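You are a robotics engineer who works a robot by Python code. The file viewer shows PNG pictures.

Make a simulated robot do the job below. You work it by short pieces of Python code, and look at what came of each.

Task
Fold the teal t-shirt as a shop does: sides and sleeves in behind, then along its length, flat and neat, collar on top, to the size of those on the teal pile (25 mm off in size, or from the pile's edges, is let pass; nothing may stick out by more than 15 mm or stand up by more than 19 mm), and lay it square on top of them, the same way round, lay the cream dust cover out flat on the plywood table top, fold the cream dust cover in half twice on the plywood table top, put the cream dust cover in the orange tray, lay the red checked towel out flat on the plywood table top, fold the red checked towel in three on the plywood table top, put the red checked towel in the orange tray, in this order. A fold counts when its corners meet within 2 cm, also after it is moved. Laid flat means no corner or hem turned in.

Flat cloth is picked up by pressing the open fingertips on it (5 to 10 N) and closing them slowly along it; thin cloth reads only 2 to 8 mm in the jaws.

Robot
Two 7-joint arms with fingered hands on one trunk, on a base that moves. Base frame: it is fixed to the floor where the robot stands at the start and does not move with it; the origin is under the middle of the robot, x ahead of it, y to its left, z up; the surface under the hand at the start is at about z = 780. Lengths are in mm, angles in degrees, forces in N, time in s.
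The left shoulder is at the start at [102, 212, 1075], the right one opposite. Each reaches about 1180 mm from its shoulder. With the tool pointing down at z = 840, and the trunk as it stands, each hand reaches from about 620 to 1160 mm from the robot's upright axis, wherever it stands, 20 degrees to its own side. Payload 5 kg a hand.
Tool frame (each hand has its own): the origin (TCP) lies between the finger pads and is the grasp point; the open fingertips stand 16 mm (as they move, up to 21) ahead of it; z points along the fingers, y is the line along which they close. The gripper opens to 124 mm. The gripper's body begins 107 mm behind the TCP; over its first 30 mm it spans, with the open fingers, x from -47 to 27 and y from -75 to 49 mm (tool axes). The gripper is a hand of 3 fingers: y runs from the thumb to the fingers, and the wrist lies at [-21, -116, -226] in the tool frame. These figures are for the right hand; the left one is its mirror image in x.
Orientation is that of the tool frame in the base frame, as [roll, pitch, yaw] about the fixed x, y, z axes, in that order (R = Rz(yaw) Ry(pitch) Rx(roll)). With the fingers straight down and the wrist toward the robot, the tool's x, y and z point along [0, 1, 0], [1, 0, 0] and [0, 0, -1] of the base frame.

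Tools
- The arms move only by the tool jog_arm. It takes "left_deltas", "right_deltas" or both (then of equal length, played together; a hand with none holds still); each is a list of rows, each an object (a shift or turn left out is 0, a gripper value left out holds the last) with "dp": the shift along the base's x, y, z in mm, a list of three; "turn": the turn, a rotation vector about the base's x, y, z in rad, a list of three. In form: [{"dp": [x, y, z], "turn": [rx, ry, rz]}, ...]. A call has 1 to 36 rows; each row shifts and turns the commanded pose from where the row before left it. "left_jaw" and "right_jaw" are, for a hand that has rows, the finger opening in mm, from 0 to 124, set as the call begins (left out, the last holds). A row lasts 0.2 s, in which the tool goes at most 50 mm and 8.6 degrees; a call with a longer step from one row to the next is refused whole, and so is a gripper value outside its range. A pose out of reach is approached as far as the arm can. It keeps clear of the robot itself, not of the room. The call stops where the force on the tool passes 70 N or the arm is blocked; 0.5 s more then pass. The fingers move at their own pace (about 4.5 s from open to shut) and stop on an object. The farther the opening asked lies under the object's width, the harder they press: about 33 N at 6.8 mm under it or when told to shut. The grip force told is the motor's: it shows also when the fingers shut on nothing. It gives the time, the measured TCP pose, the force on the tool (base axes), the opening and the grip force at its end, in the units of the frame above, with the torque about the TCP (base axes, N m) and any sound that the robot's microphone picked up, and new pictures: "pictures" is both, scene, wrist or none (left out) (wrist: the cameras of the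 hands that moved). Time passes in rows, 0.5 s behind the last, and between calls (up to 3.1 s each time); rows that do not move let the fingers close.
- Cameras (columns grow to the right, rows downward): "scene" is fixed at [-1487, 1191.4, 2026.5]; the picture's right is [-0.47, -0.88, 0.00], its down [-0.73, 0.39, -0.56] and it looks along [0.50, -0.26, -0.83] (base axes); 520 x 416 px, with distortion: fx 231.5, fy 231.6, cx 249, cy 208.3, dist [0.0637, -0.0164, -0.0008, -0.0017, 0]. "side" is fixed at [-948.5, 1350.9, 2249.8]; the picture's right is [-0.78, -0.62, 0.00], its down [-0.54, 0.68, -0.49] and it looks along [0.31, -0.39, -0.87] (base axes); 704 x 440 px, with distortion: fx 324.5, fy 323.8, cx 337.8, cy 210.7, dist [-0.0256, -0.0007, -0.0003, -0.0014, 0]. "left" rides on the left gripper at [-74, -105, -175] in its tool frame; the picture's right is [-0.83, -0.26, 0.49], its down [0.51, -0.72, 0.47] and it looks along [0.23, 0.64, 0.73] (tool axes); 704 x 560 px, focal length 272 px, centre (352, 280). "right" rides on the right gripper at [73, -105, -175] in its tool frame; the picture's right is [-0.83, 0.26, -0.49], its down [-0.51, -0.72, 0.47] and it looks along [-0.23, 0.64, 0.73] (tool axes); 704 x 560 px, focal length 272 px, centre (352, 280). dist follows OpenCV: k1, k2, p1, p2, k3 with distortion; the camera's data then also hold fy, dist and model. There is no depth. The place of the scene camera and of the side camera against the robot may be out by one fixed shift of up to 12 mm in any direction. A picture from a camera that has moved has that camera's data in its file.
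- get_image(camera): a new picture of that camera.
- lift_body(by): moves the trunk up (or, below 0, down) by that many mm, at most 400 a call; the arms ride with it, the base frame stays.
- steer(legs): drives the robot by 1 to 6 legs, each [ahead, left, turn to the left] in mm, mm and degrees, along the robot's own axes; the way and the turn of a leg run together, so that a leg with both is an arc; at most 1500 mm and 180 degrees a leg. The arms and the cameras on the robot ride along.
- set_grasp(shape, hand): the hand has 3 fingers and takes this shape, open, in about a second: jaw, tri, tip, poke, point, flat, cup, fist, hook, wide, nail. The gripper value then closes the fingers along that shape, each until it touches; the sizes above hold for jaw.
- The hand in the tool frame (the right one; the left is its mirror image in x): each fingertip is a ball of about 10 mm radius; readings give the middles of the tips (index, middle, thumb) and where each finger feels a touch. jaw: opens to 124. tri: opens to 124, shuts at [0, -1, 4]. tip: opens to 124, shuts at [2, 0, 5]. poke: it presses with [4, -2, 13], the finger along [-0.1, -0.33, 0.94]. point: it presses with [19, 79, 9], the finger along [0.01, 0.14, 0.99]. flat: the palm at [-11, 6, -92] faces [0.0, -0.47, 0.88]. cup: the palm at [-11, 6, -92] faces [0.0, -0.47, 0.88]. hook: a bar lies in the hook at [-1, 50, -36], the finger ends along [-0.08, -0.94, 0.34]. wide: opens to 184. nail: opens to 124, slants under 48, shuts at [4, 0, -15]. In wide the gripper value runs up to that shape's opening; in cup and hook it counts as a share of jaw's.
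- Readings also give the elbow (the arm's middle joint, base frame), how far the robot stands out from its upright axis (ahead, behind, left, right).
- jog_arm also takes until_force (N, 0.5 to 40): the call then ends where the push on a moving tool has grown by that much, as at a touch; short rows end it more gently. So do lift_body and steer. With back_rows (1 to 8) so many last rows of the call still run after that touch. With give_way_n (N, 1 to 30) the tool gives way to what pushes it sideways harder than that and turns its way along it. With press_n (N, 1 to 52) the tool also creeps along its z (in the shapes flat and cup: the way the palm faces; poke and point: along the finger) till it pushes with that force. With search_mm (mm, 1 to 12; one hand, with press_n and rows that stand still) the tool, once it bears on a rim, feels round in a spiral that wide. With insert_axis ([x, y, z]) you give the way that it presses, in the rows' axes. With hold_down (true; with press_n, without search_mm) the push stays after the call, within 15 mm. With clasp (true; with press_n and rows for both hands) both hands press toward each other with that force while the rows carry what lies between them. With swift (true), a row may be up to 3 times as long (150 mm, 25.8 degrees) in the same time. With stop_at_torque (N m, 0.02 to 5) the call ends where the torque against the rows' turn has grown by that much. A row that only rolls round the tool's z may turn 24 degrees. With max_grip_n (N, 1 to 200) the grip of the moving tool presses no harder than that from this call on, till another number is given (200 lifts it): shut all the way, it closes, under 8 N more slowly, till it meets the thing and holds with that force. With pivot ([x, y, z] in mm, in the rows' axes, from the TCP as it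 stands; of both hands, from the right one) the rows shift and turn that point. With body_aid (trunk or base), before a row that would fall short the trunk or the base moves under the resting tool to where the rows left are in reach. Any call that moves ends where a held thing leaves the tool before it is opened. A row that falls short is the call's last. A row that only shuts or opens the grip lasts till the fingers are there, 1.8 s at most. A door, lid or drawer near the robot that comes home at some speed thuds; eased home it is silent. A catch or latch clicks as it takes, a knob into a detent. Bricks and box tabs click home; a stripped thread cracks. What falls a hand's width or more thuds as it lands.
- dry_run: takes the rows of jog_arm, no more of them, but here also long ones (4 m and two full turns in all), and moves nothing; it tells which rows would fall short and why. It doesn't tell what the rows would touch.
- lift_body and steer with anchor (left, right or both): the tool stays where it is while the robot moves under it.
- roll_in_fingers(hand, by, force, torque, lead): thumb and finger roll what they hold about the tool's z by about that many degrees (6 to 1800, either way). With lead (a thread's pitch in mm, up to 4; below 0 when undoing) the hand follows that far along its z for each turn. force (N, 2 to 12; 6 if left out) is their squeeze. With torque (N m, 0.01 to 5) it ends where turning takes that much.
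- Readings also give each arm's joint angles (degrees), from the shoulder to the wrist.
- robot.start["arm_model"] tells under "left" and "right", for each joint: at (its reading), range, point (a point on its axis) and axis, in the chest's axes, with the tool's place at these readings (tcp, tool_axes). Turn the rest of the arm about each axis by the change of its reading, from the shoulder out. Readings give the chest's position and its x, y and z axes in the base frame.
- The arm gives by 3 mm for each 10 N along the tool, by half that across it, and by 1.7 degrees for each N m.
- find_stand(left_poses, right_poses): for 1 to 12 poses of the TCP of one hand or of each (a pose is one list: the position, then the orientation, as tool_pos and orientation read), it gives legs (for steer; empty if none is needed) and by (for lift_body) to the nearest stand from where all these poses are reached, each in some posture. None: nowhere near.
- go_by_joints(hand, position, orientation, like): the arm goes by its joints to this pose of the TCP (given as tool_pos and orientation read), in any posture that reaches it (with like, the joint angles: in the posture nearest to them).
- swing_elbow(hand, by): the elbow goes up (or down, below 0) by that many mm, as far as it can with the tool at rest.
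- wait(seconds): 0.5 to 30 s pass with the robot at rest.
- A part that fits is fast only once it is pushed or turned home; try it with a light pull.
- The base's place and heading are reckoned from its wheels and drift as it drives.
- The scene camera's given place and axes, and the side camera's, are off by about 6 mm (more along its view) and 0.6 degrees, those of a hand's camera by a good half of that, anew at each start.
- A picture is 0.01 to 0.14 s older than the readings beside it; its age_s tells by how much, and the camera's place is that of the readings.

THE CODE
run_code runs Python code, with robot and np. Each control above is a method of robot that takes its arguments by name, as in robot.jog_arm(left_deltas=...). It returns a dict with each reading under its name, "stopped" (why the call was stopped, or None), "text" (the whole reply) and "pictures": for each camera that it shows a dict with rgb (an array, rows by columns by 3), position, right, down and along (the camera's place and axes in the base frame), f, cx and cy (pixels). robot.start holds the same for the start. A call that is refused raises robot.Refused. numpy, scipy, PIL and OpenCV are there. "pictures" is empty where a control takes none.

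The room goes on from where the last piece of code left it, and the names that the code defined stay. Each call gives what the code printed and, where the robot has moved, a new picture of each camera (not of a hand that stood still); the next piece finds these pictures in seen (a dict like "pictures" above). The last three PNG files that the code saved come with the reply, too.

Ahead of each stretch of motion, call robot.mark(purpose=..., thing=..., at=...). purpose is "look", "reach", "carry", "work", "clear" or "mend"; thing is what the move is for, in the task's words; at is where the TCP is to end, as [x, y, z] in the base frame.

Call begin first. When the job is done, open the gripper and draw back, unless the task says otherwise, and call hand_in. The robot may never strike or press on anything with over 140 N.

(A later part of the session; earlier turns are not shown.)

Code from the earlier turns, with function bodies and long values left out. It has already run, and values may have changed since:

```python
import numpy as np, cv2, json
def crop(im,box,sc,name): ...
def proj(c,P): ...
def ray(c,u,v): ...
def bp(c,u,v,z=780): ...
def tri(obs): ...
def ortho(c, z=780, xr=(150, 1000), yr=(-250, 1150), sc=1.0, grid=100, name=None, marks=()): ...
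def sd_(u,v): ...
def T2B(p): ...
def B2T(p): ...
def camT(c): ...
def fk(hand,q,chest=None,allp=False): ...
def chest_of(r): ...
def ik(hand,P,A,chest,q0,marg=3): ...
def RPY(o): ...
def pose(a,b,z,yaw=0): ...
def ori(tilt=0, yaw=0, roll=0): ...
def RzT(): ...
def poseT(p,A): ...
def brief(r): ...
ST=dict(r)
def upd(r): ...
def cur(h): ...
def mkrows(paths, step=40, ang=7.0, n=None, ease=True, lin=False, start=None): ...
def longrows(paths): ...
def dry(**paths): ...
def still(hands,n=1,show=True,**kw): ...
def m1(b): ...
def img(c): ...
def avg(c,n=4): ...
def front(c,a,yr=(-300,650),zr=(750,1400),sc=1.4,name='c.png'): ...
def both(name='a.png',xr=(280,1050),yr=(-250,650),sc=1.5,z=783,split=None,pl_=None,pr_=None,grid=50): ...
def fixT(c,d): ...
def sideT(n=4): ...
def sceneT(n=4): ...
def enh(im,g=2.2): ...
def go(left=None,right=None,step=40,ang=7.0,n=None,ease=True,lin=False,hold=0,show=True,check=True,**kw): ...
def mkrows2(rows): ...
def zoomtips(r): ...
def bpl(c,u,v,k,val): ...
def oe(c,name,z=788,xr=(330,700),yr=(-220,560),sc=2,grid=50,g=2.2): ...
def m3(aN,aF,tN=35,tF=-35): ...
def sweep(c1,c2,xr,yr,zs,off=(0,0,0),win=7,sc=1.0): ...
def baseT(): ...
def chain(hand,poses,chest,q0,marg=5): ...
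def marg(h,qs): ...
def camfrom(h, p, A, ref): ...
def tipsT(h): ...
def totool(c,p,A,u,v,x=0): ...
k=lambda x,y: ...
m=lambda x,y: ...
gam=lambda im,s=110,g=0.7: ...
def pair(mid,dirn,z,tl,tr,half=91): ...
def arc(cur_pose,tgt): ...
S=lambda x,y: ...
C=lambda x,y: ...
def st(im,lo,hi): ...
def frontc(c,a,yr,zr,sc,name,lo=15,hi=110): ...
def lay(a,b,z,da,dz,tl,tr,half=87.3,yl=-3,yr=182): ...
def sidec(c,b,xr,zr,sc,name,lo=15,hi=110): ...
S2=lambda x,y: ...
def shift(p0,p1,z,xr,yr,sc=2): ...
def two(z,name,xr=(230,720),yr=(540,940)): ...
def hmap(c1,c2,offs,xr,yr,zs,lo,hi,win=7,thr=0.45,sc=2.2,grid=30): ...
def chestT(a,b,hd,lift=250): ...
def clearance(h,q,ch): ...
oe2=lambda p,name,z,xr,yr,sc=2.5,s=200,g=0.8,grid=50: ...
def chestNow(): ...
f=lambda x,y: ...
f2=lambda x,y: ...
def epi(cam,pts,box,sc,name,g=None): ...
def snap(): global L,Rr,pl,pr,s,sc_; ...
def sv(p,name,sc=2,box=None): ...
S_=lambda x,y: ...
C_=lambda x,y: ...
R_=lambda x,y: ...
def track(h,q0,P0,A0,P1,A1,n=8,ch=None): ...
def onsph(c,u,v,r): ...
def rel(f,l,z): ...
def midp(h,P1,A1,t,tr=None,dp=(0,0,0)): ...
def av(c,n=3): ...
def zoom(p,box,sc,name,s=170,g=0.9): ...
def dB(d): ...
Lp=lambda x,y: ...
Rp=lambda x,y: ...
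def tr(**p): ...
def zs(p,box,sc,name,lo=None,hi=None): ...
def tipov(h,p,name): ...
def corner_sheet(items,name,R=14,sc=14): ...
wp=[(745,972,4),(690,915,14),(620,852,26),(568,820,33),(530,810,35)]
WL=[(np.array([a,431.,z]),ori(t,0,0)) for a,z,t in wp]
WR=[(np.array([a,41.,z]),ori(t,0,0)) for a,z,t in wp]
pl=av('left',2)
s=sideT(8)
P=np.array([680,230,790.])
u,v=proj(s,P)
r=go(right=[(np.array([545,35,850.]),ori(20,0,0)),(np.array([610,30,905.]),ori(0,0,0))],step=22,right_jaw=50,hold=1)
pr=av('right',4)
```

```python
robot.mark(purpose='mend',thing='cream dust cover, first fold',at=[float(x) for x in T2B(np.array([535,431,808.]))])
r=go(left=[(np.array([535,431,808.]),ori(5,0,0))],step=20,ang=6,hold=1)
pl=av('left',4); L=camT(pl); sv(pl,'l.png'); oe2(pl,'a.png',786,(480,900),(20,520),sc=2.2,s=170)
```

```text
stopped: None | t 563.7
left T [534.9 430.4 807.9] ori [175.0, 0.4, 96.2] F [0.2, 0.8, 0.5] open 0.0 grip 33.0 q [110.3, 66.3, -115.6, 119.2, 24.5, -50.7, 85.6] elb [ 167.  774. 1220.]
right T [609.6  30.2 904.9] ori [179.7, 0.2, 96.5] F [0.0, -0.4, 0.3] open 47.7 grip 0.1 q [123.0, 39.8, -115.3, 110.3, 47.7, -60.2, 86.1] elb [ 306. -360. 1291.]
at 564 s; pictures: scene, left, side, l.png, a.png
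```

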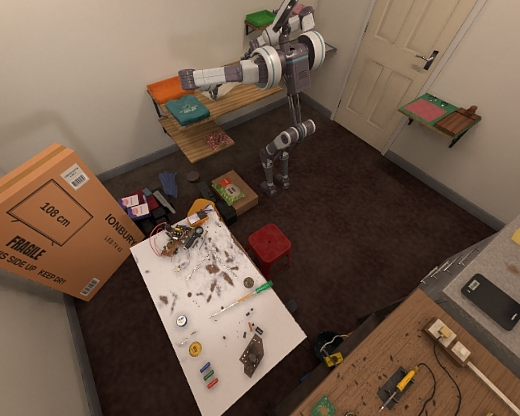

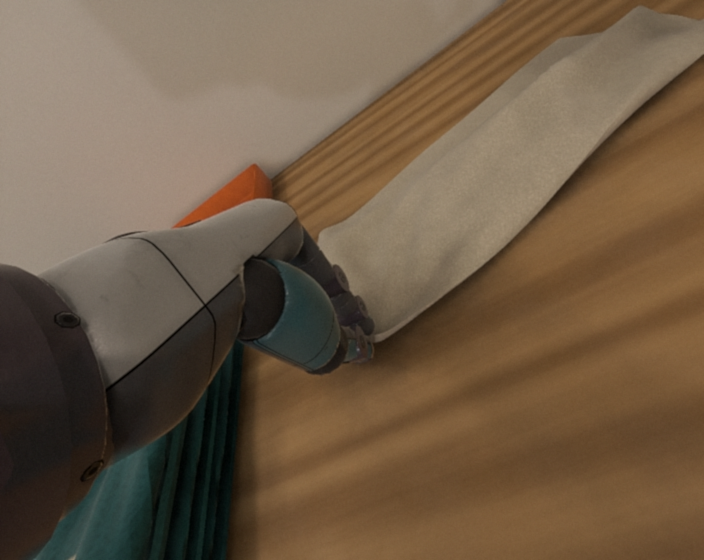

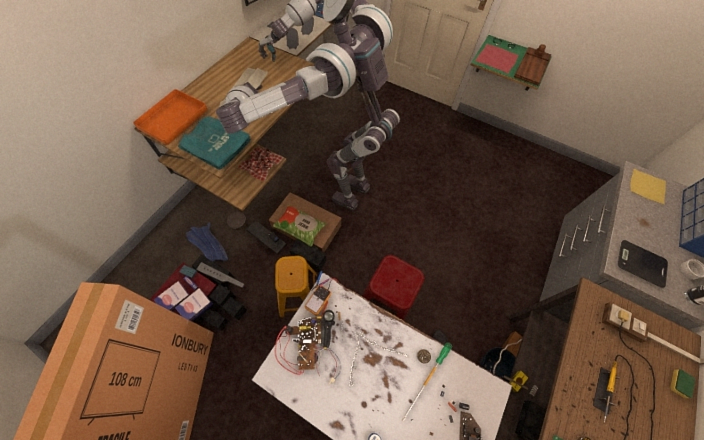

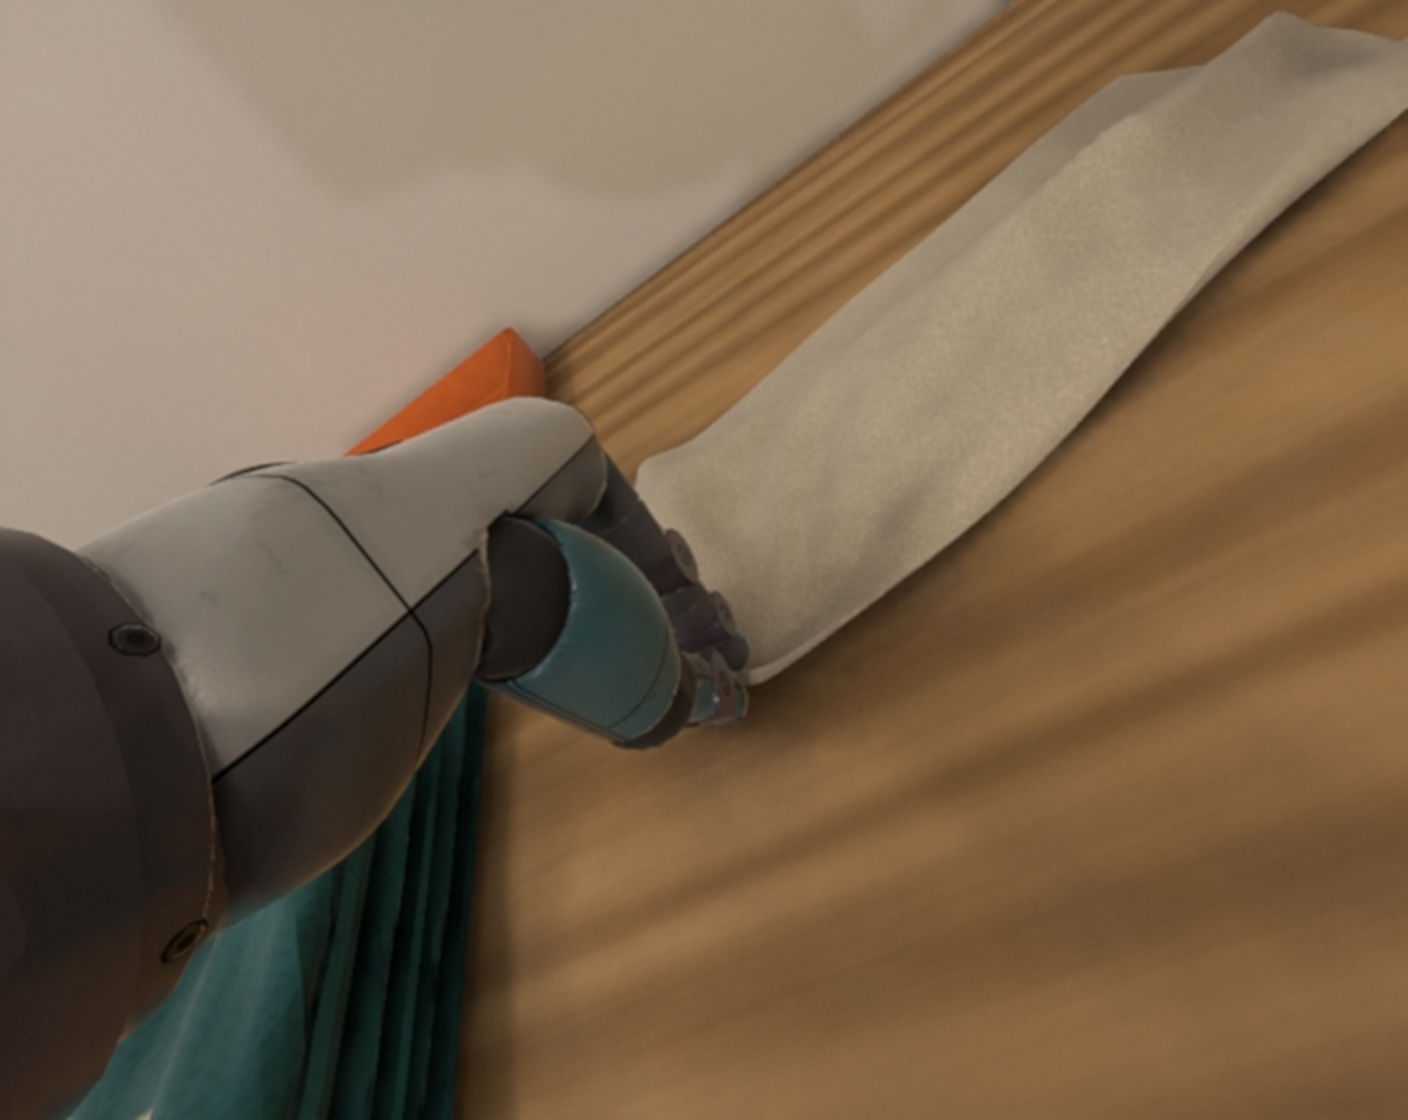

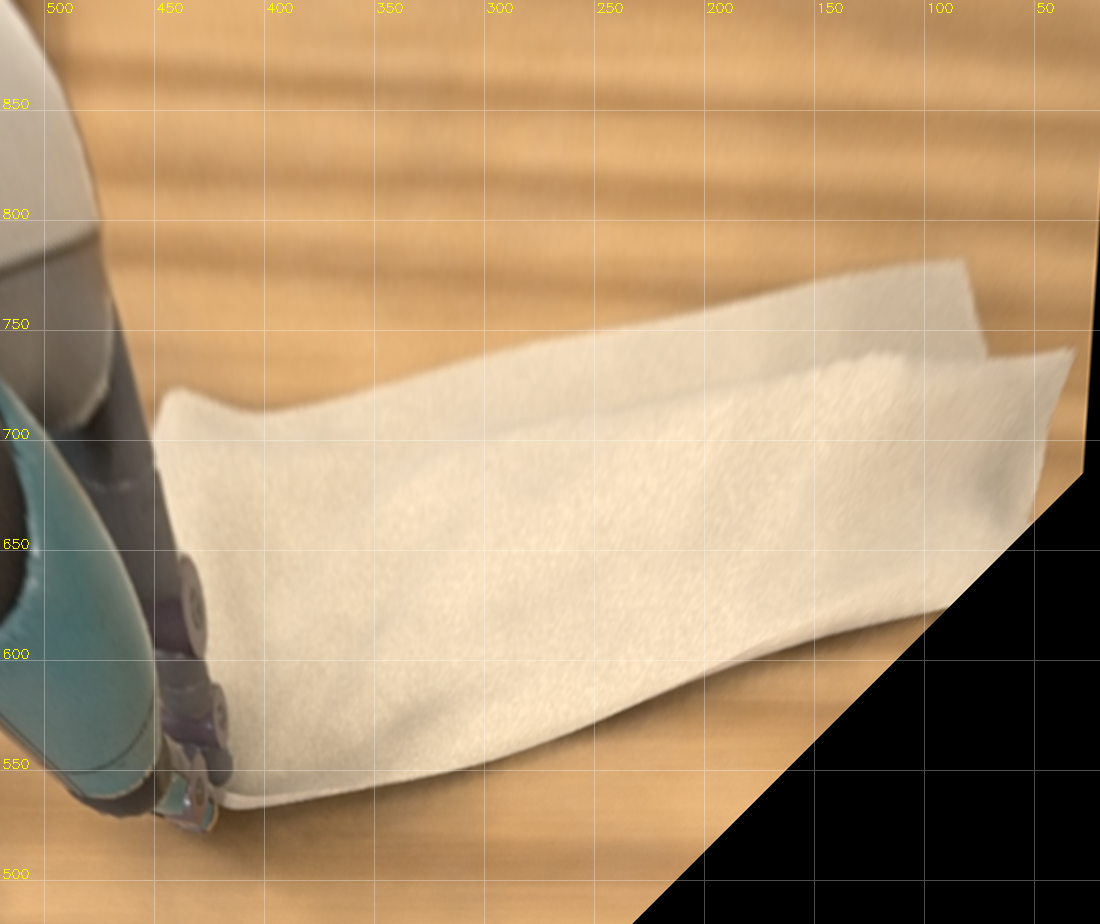

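```python
AR=ori(0,12,0)
robot.mark(purpose='mend',thing='cream dust cover, draw the fold straight',at=[float(x) for x in T2B(np.array([548,42,800.]))])
r=go(right=[(np.array([648,58,850.]),AR),(np.array([660,62,809.]),AR)],step=16,right_jaw=12)
r=still(['right'],6,press_n=4)
c0=cur('left')[0][:2]; p0=cur('right')[0][:2]; R0=np.linalg.norm(p0-c0); th0=np.arctan2(p0[0]-c0[0],c0[1]-p0[1]); print(R0,np.degrees(th0))
ths=np.linspace(th0,np.radians(2),13); P=[c0+R0*np.array([np.sin(t),-np.cos(t)]) for t in ths]
rr=[{'dp':dB([*(P[i+1]-P[i]),0]),'turn':[0,0,float(ths[i+1]-ths[i])]} for i in range(12)]
r=upd(robot.jog_arm(right_deltas=rr,press_n=4)); brief(r)
pl=av('left',2); L=camT(pl); pr=av('right',2); Rr=camT(pr); oe2(pl,'a.png',786,(480,900),(0,520),sc=2.2,s=170); sv(pr,'r.png')
```

```text
stopped: None | t 566.3
left T [535.  430.8 807.9] ori [174.9, 0.4, 96.3] F [0.3, 0.7, 0.2] open 0.0 grip 32.9 q [110.3, 66.4, -115.5, 119.3, 24.4, -50.8, 85.5] elb [ 166.  774. 1219.]
right T [660.5  61.9 808.6] ori [-179.8, -0.1, 108.1] F [0.2, -0.1, 0.7] open 12.9 grip 0.0 q [115.0, 33.4, -116.4, 96.1, 46.0, -45.6, 74.9] elb [ 337. -315. 1234.]
stopped: None | t 567.8
left T [535.  430.7 807.9] ori [174.9, 0.4, 96.3] F [0.3, 0.8, 0.1] open 0.0 grip 33.2 q [110.3, 66.4, -115.5, 119.3, 24.4, -50.8, 85.5] elb [ 166.  774. 1219.]
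right T [660.2  61.5 801.3] ori [-179.8, -0.1, 108.0] F [0.2, -0.3, 0.7] open 12.9 grip 0.1 q [114.2, 33.3, -116.3, 95.7, 45.2, -45.4, 75.2] elb [ 338. -315. 1229.]
389.84001846911514 18.739978712668893
stopped: None | t 571.0
left T [534.6 430.9 808.2] ori [174.9, 0.4, 96.3] F [0.2, 0.7, 0.5] open 0.0 grip 33.7 q [110.3, 66.4, -115.5, 119.4, 24.4, -50.8, 85.5] elb [ 166.  774. 1219.]
right T [548.9  41.4 797.4] ori [-179.8, -0.1, 91.7] F [1.1, -0.5, 4.4] open 12.3 grip 0.0 q [108.8, 39.8, -111.9, 113.5, 33.8, -67.6, 96.7] elb [ 305. -359. 1195.]
at 571 s; pictures: scene, right, side, a.png, r.png
```

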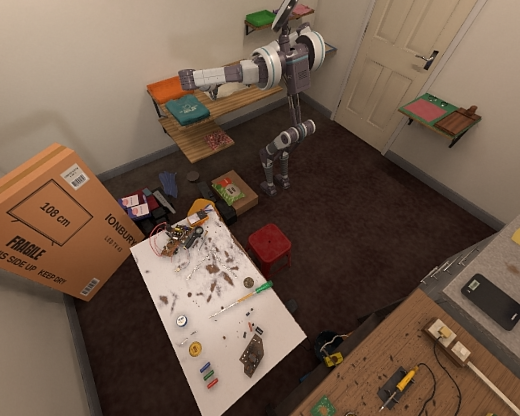

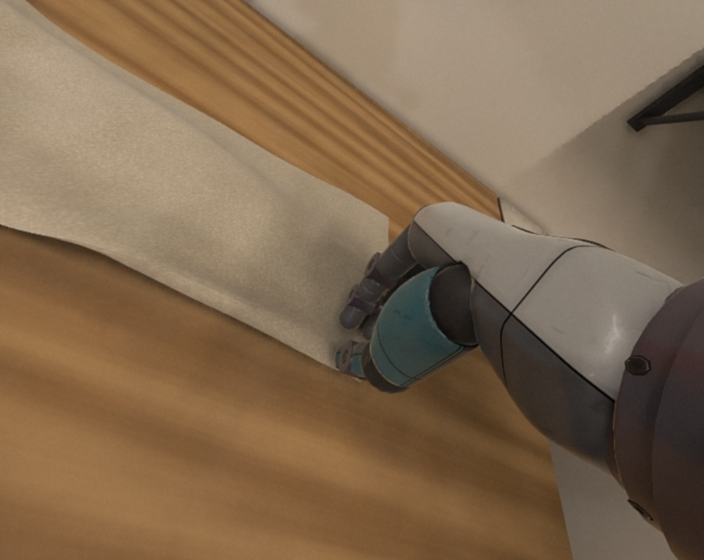

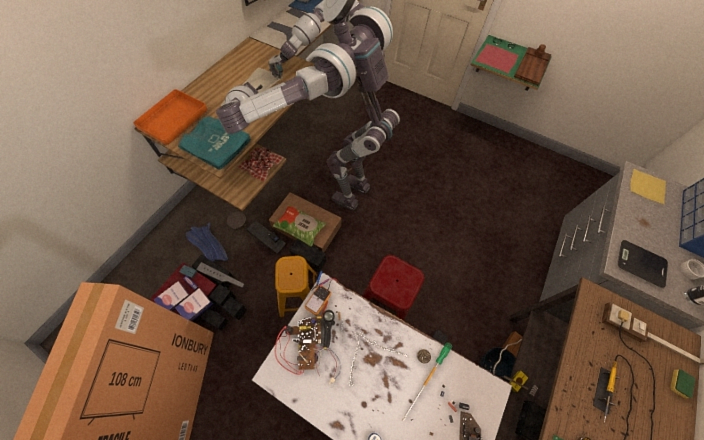

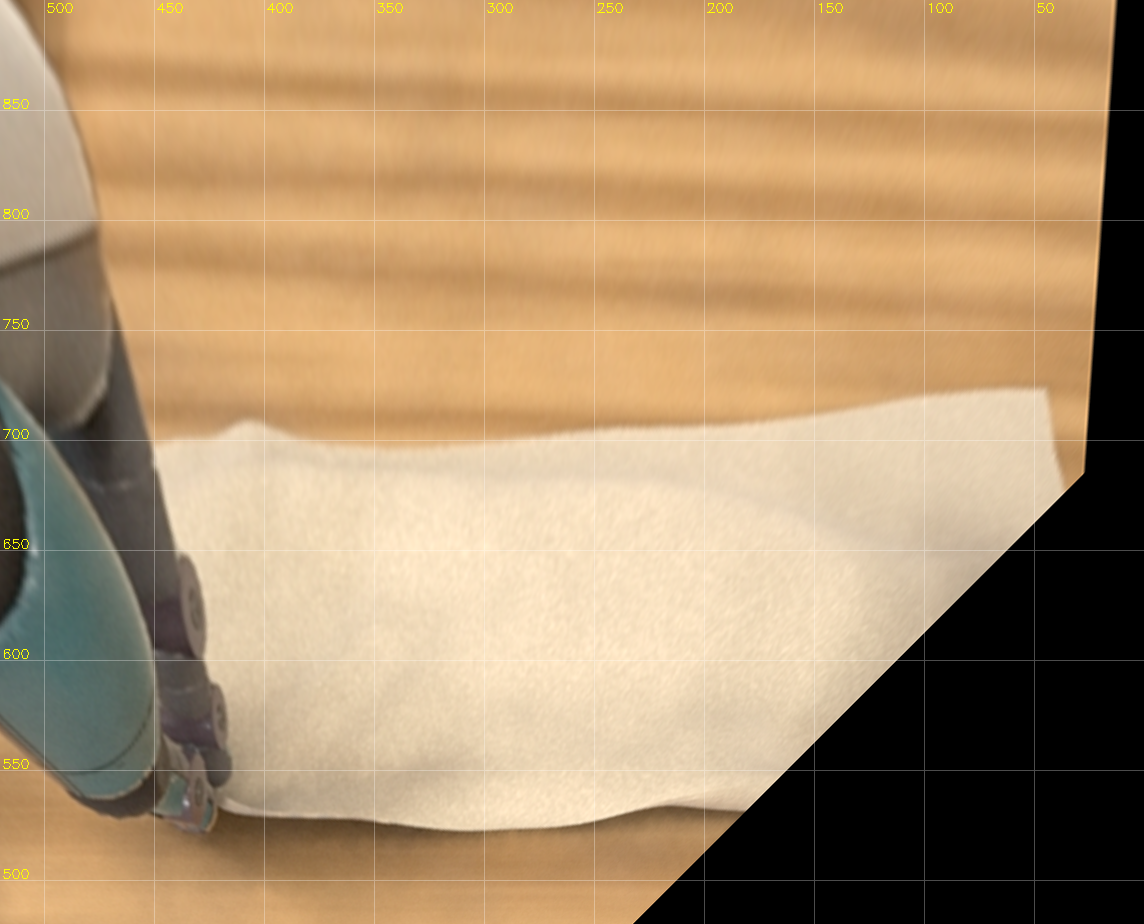

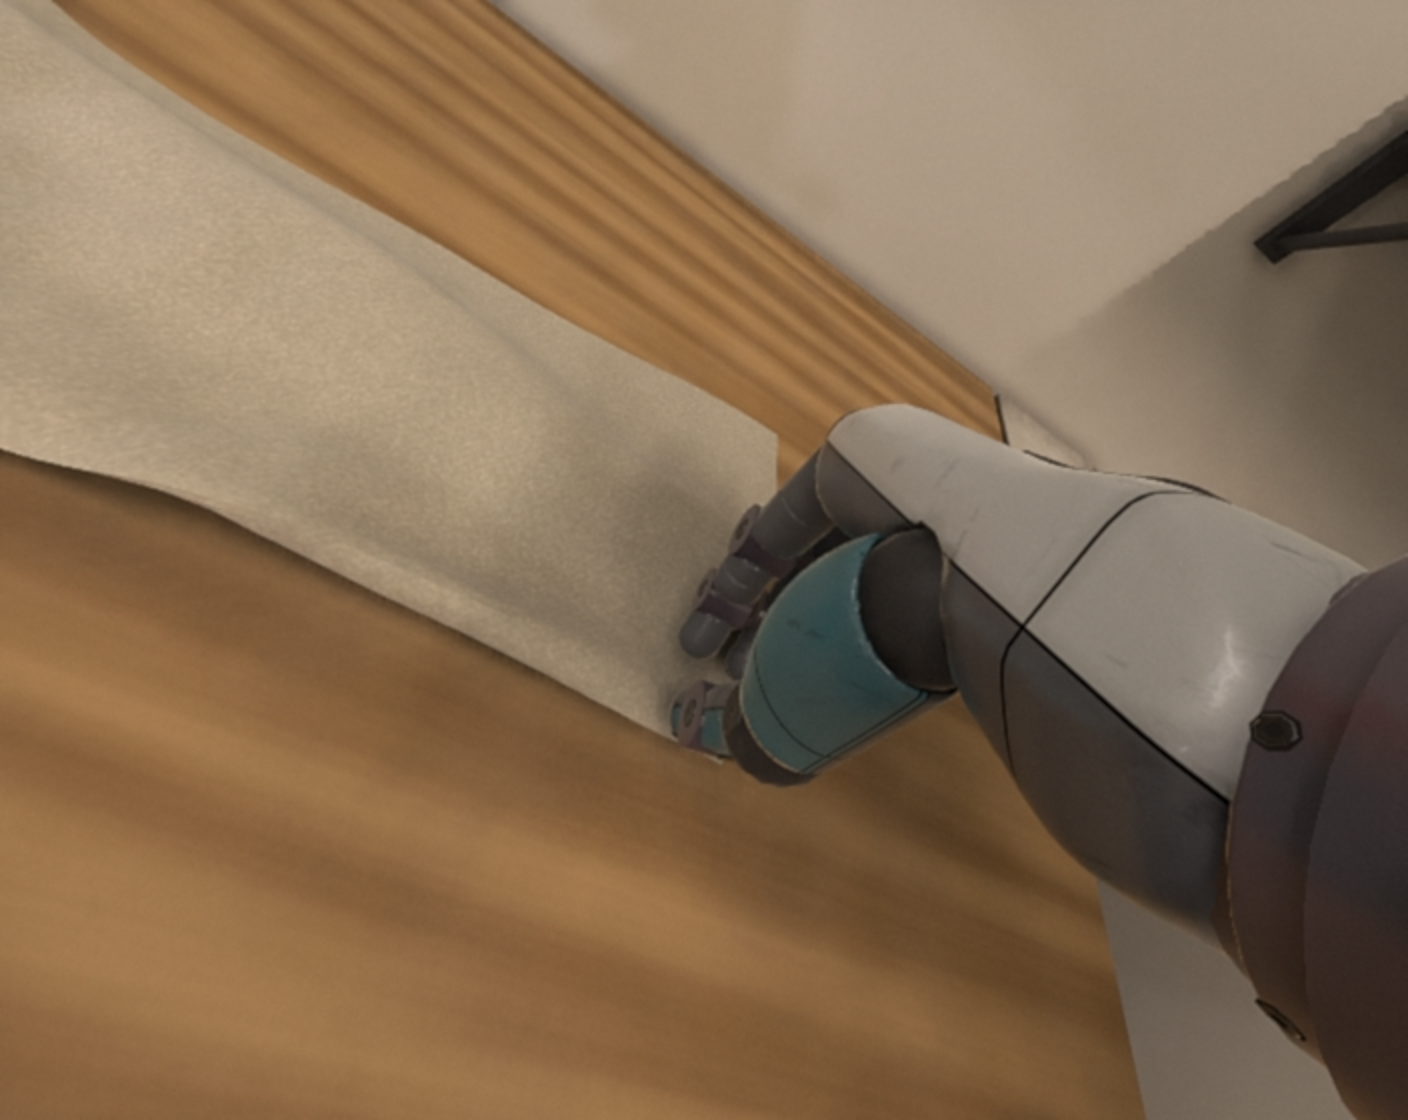

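```python
print(bp(Rr,361,381,783),bp(Rr,335,368,783),bp(Rr,388,217,783),bp(Rr,388,240,783))
AR=ori(0,0,0); p0=cur('right')[0]
robot.mark(purpose='mend',thing='cream dust cover, take the fold again',at=[float(x) for x in T2B(np.array([568,47,799.]))])
r=go(right=[(p0+[0,0,20],cur('right')[1]),(np.array([560,45,820.]),AR)],n=4)
r=go(right=[(np.array([567,47,815.]),AR),(np.array([568,47,804.]),AR)],n=7,right_jaw=46)
r=still(['right'],6,press_n=8)
print(ST.get('right_touch'))
r=still(['right'],11,press_n=8,right_jaw=0)
print(ST['right_fingertips'],ST.get('right_touch'))
snap(); sv(pr,'r.png',3,(104,170,454,520))
```

```text
[522.39686613  21.83139985 783.        ] [524.13533454  45.7212016  783.        ] [727.63393825  24.33813622 783.        ] [688.82264873  18.95370384 783.        ]
stopped: None | t 572.5
left T [534.6 430.9 808.1] ori [174.9, 0.4, 96.2] F [0.2, 0.8, 0.6] open 0.0 grip 32.8 q [110.2, 66.4, -115.6, 119.3, 24.3, -50.7, 85.6] elb [ 166.  774. 1220.]
right T [560.1  45.1 818.6] ori [-179.9, 0.0, 96.2] F [0.3, -0.1, 0.6] open 12.0 grip 0.1 q [110.9, 40.2, -111.6, 113.1, 36.2, -64.3, 91.3] elb [ 304. -361. 1211.]
stopped: None | t 574.1
left T [534.8 430.8 808.2] ori [174.9, 0.4, 96.2] F [0.1, 0.8, 0.5] open 0.0 grip 33.2 q [110.2, 66.4, -115.6, 119.3, 24.3, -50.7, 85.6] elb [ 166.  774. 1220.]
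right T [567.7  47.  804.5] ori [-179.9, 0.0, 96.1] F [0.3, 0.0, 0.7] open 43.5 grip 0.1 q [109.4, 39.5, -111.4, 111.1, 35.4, -63.4, 91.1] elb [ 307. -357. 1201.]
stopped: None | t 575.7
left T [534.1 430.8 808.1] ori [174.9, 0.4, 96.2] F [0.4, 0.6, 0.5] open 0.0 grip 33.1 q [110.2, 66.3, -115.6, 119.3, 24.3, -50.7, 85.6] elb [ 166.  774. 1220.]
right T [568.1  46.9 797.2] ori [179.9, 0.0, 96.2] F [-0.3, -1.4, 6.8] open 46.2 grip 0.0 q [108.6, 39.3, -111.3, 110.6, 34.4, -63.3, 91.3] elb [ 307. -355. 1195.]
[None, None, [4.9, -38.2, 16.7]]
stopped: None | t 580.5
left T [534.1 430.8 808.4] ori [174.9, 0.4, 96.2] F [0.3, 0.0, 0.3] open 0.0 grip 32.8 q [110.2, 66.4, -115.6, 119.3, 24.3, -50.7, 85.6] elb [ 166.  774. 1220.]
right T [567.5  48.2 797.6] ori [179.8, -0.1, 96.2] F [0.0, 1.2, 7.9] open 0.0 grip 33.1 q [108.4, 39.3, -111.1, 110.7, 34.2, -63.3, 91.3] elb [ 306. -355. 1194.]
[[7.2, 2.5, 5.1], [-14.7, 0.1, 2.1], [0.3, -14.2, 4.1]] [None, None, [4.9, -38.2, 16.7]]
at 581 s; pictures: scene, right, side, r.png
```

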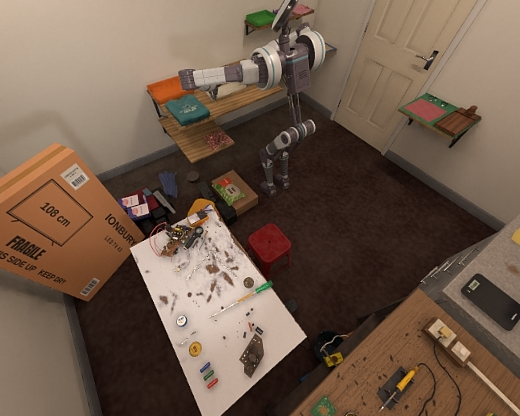

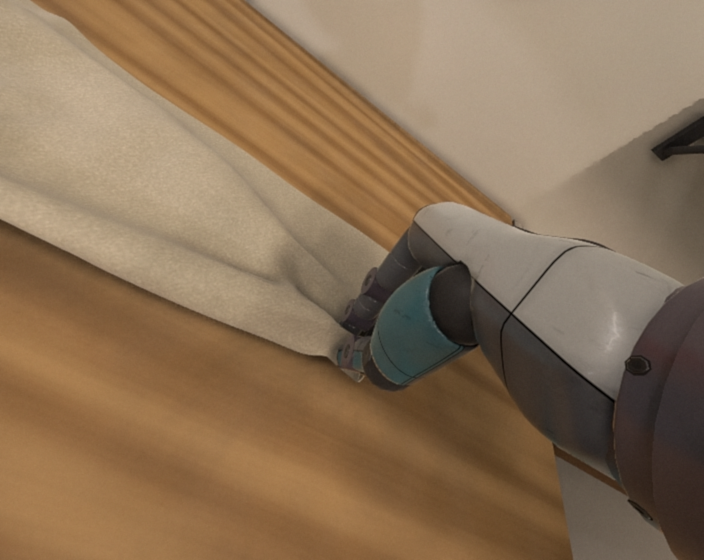

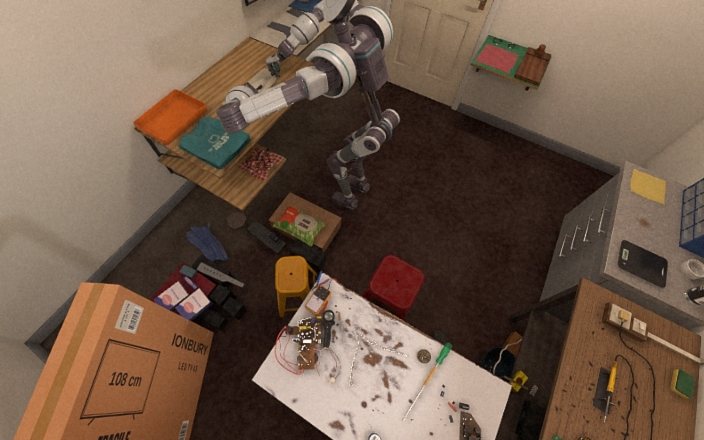

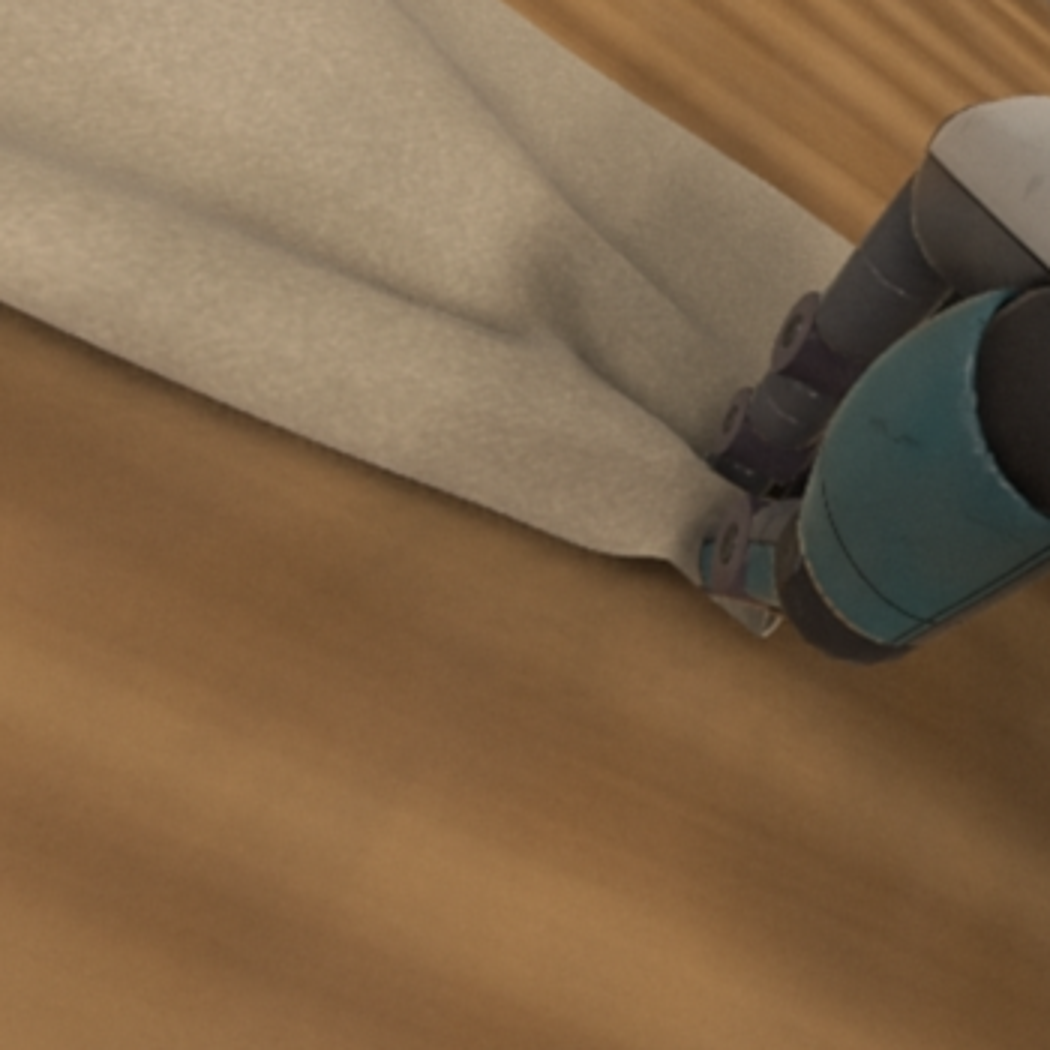

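```python
A0=ori(0,0,0)
robot.mark(purpose='mend',thing='cream dust cover, first fold',at=[float(x) for x in T2B(np.array([840,50,1030.]))])
WL=[(np.array([545,428,860.]),A0),(np.array([570,426,970.]),A0),(np.array([660,426,1030.]),A0),(np.array([840,426,1030.]),A0)]
WR=[(np.array([570,50,860.]),A0),(np.array([585,51,970.]),A0),(np.array([670,51,1030.]),A0),(np.array([850,51,1030.]),A0)]
r=go(left=WL,right=WR,step=20,hold=2)
snap(); s=sideT(4); sc_=sceneT(4); sv(pl,'l.png'); sv(pr,'r.png')
P=np.array([840,230,900.]); u,v=proj(s,P); sv(s,'a.png',8,(int(u)-60,int(v)-50,int(u)+60,int(v)+50))
```

```text
stopped: None | t 586.6
left T [ 840.1  426.4 1029.6] ori [179.9, 0.0, 96.2] F [0.2, 0.2, -0.1] open 0.0 grip 33.2 q [124.8, 41.1, -106.1, 70.7, 77.5, -51.5, 38.5] elb [ 324.  633. 1305.]
right T [ 849.6   49.8 1025.1] ori [179.9, -0.1, 96.4] F [0.4, 0.0, 0.2] open 0.0 grip 33.3 q [121.0, 22.7, -100.4, 65.5, 70.2, -57.7, 50.0] elb [ 377. -232. 1289.]
at 587 s; pictures: scene, right, left, side, l.png, r.png, a.png
```

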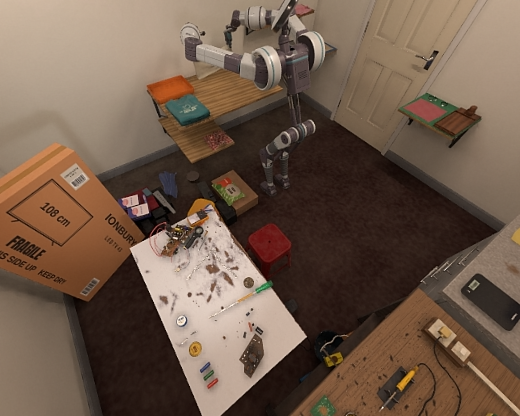

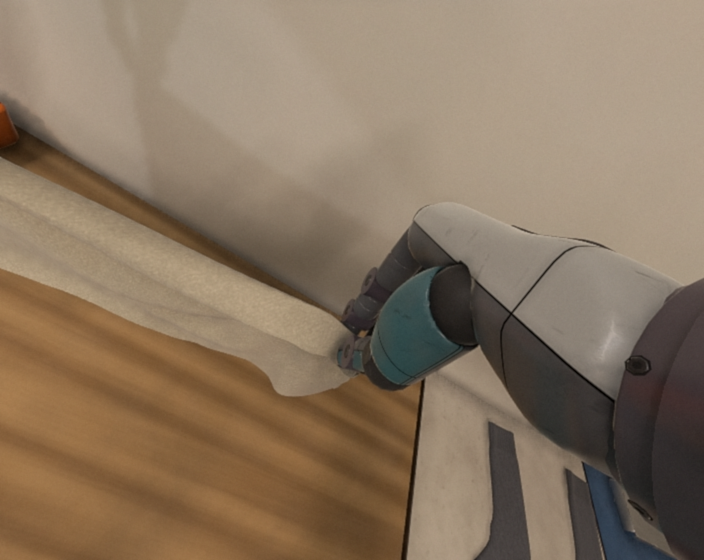

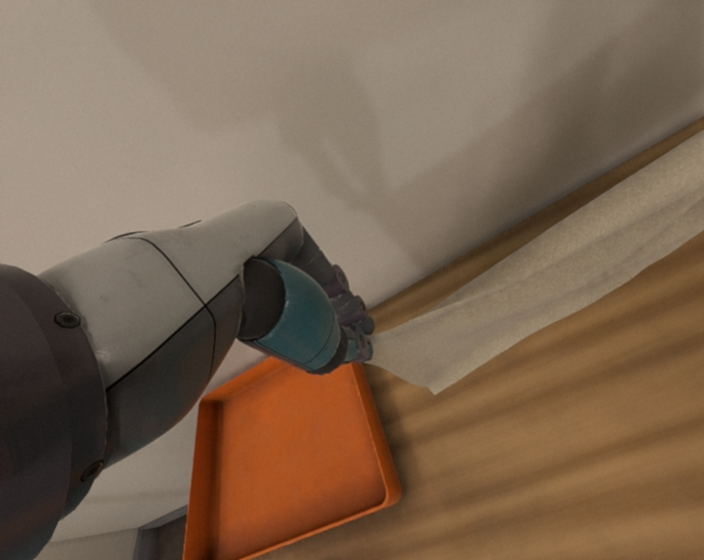

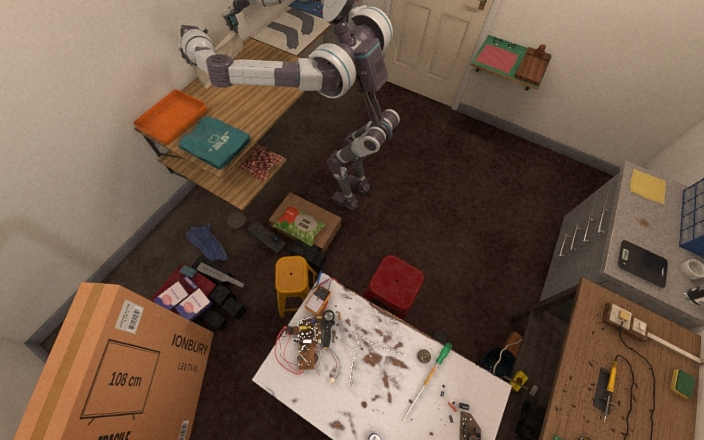

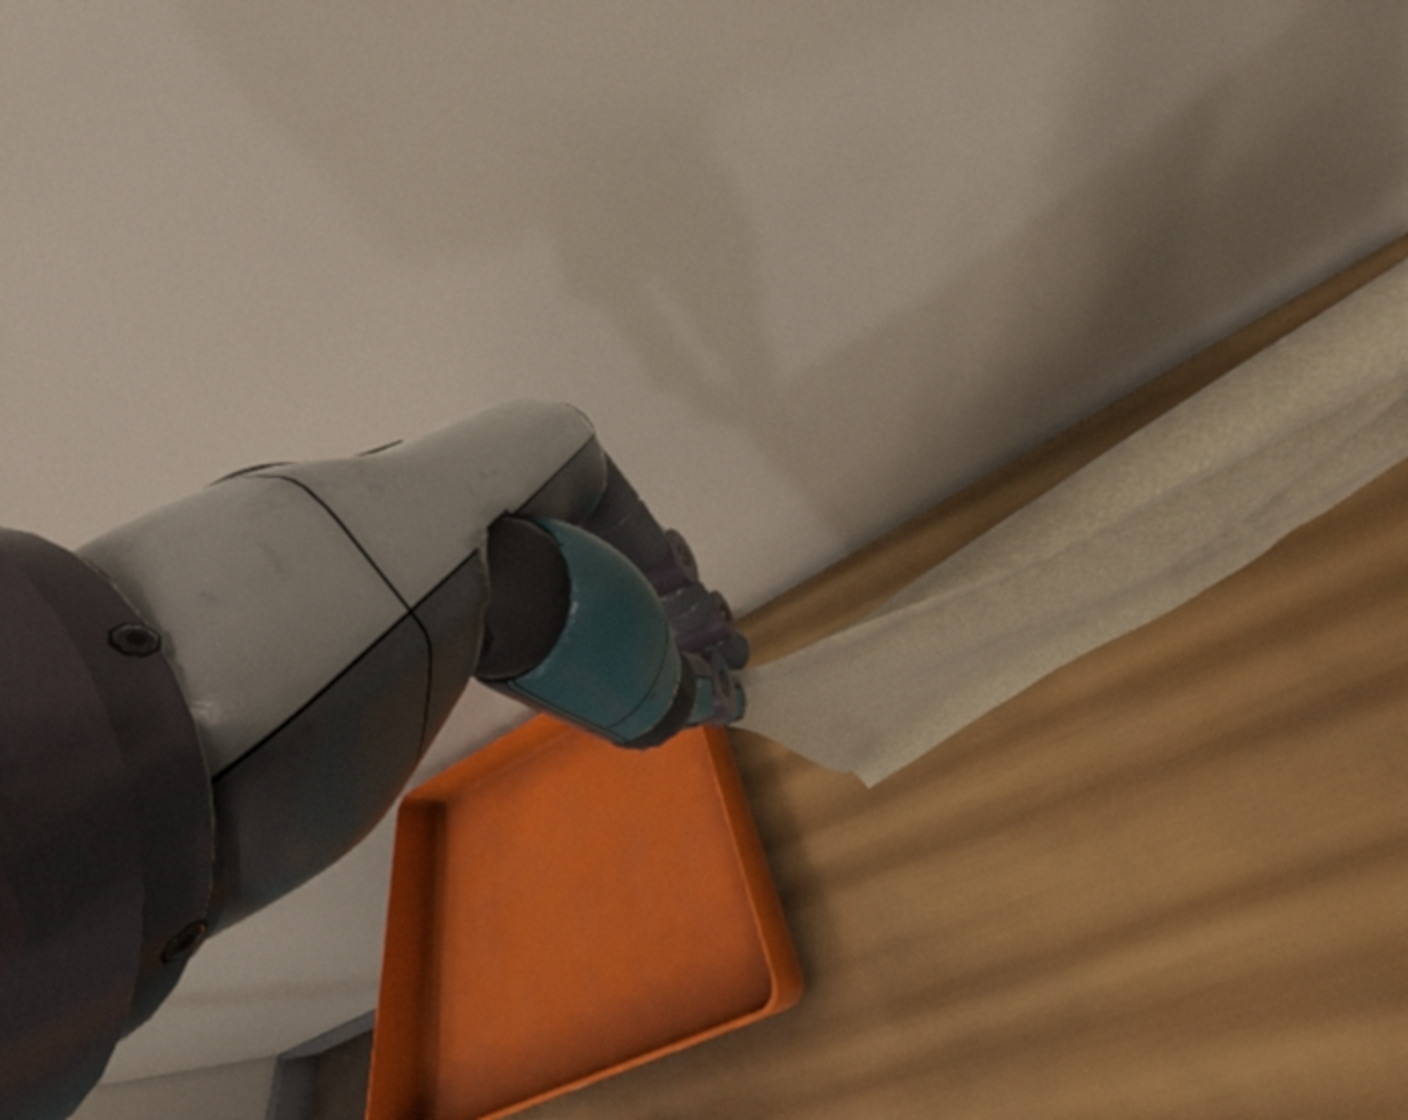

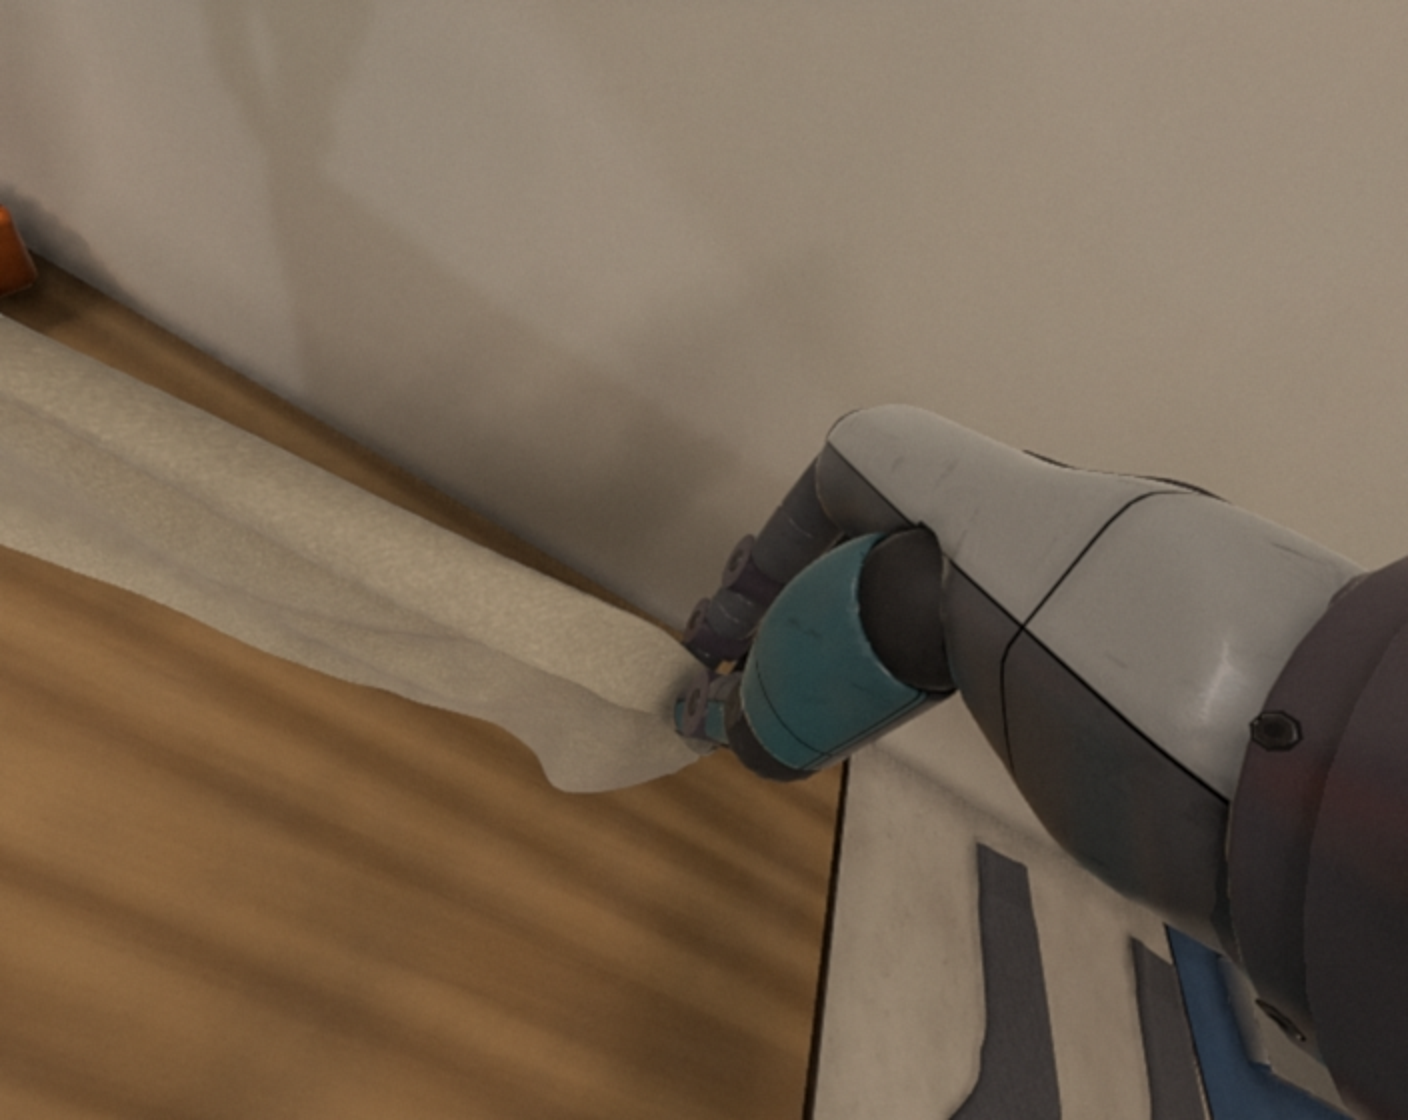

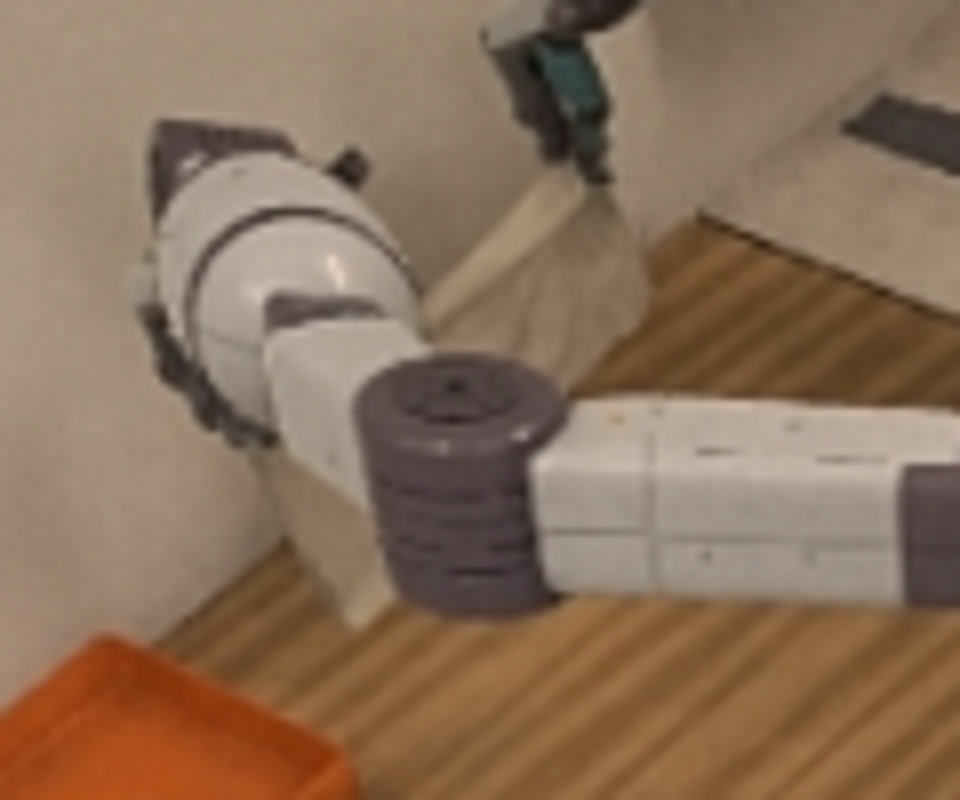

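```python
pr=av('right',6); pl=av('left',6); s=sideT(10); sc_=sceneT(10); L=camT(pl); Rr=camT(pr)
zs(pr,(170,270,390,420),6,'r.png',70,175)
P=np.array([850,80,930.]); u,v=proj(s,P); zs(s,(int(u)-28,int(v)-26,int(u)+28,int(v)+30),16,'a.png')
P=np.array([850,230,900.]); u,v=proj(sc_,P); zs(sc_,(int(u)-35,int(v)-28,int(u)+35,int(v)+28),14,'b.png')
```

```text
at 587 s; pictures: r.png, a.png, b.png
```

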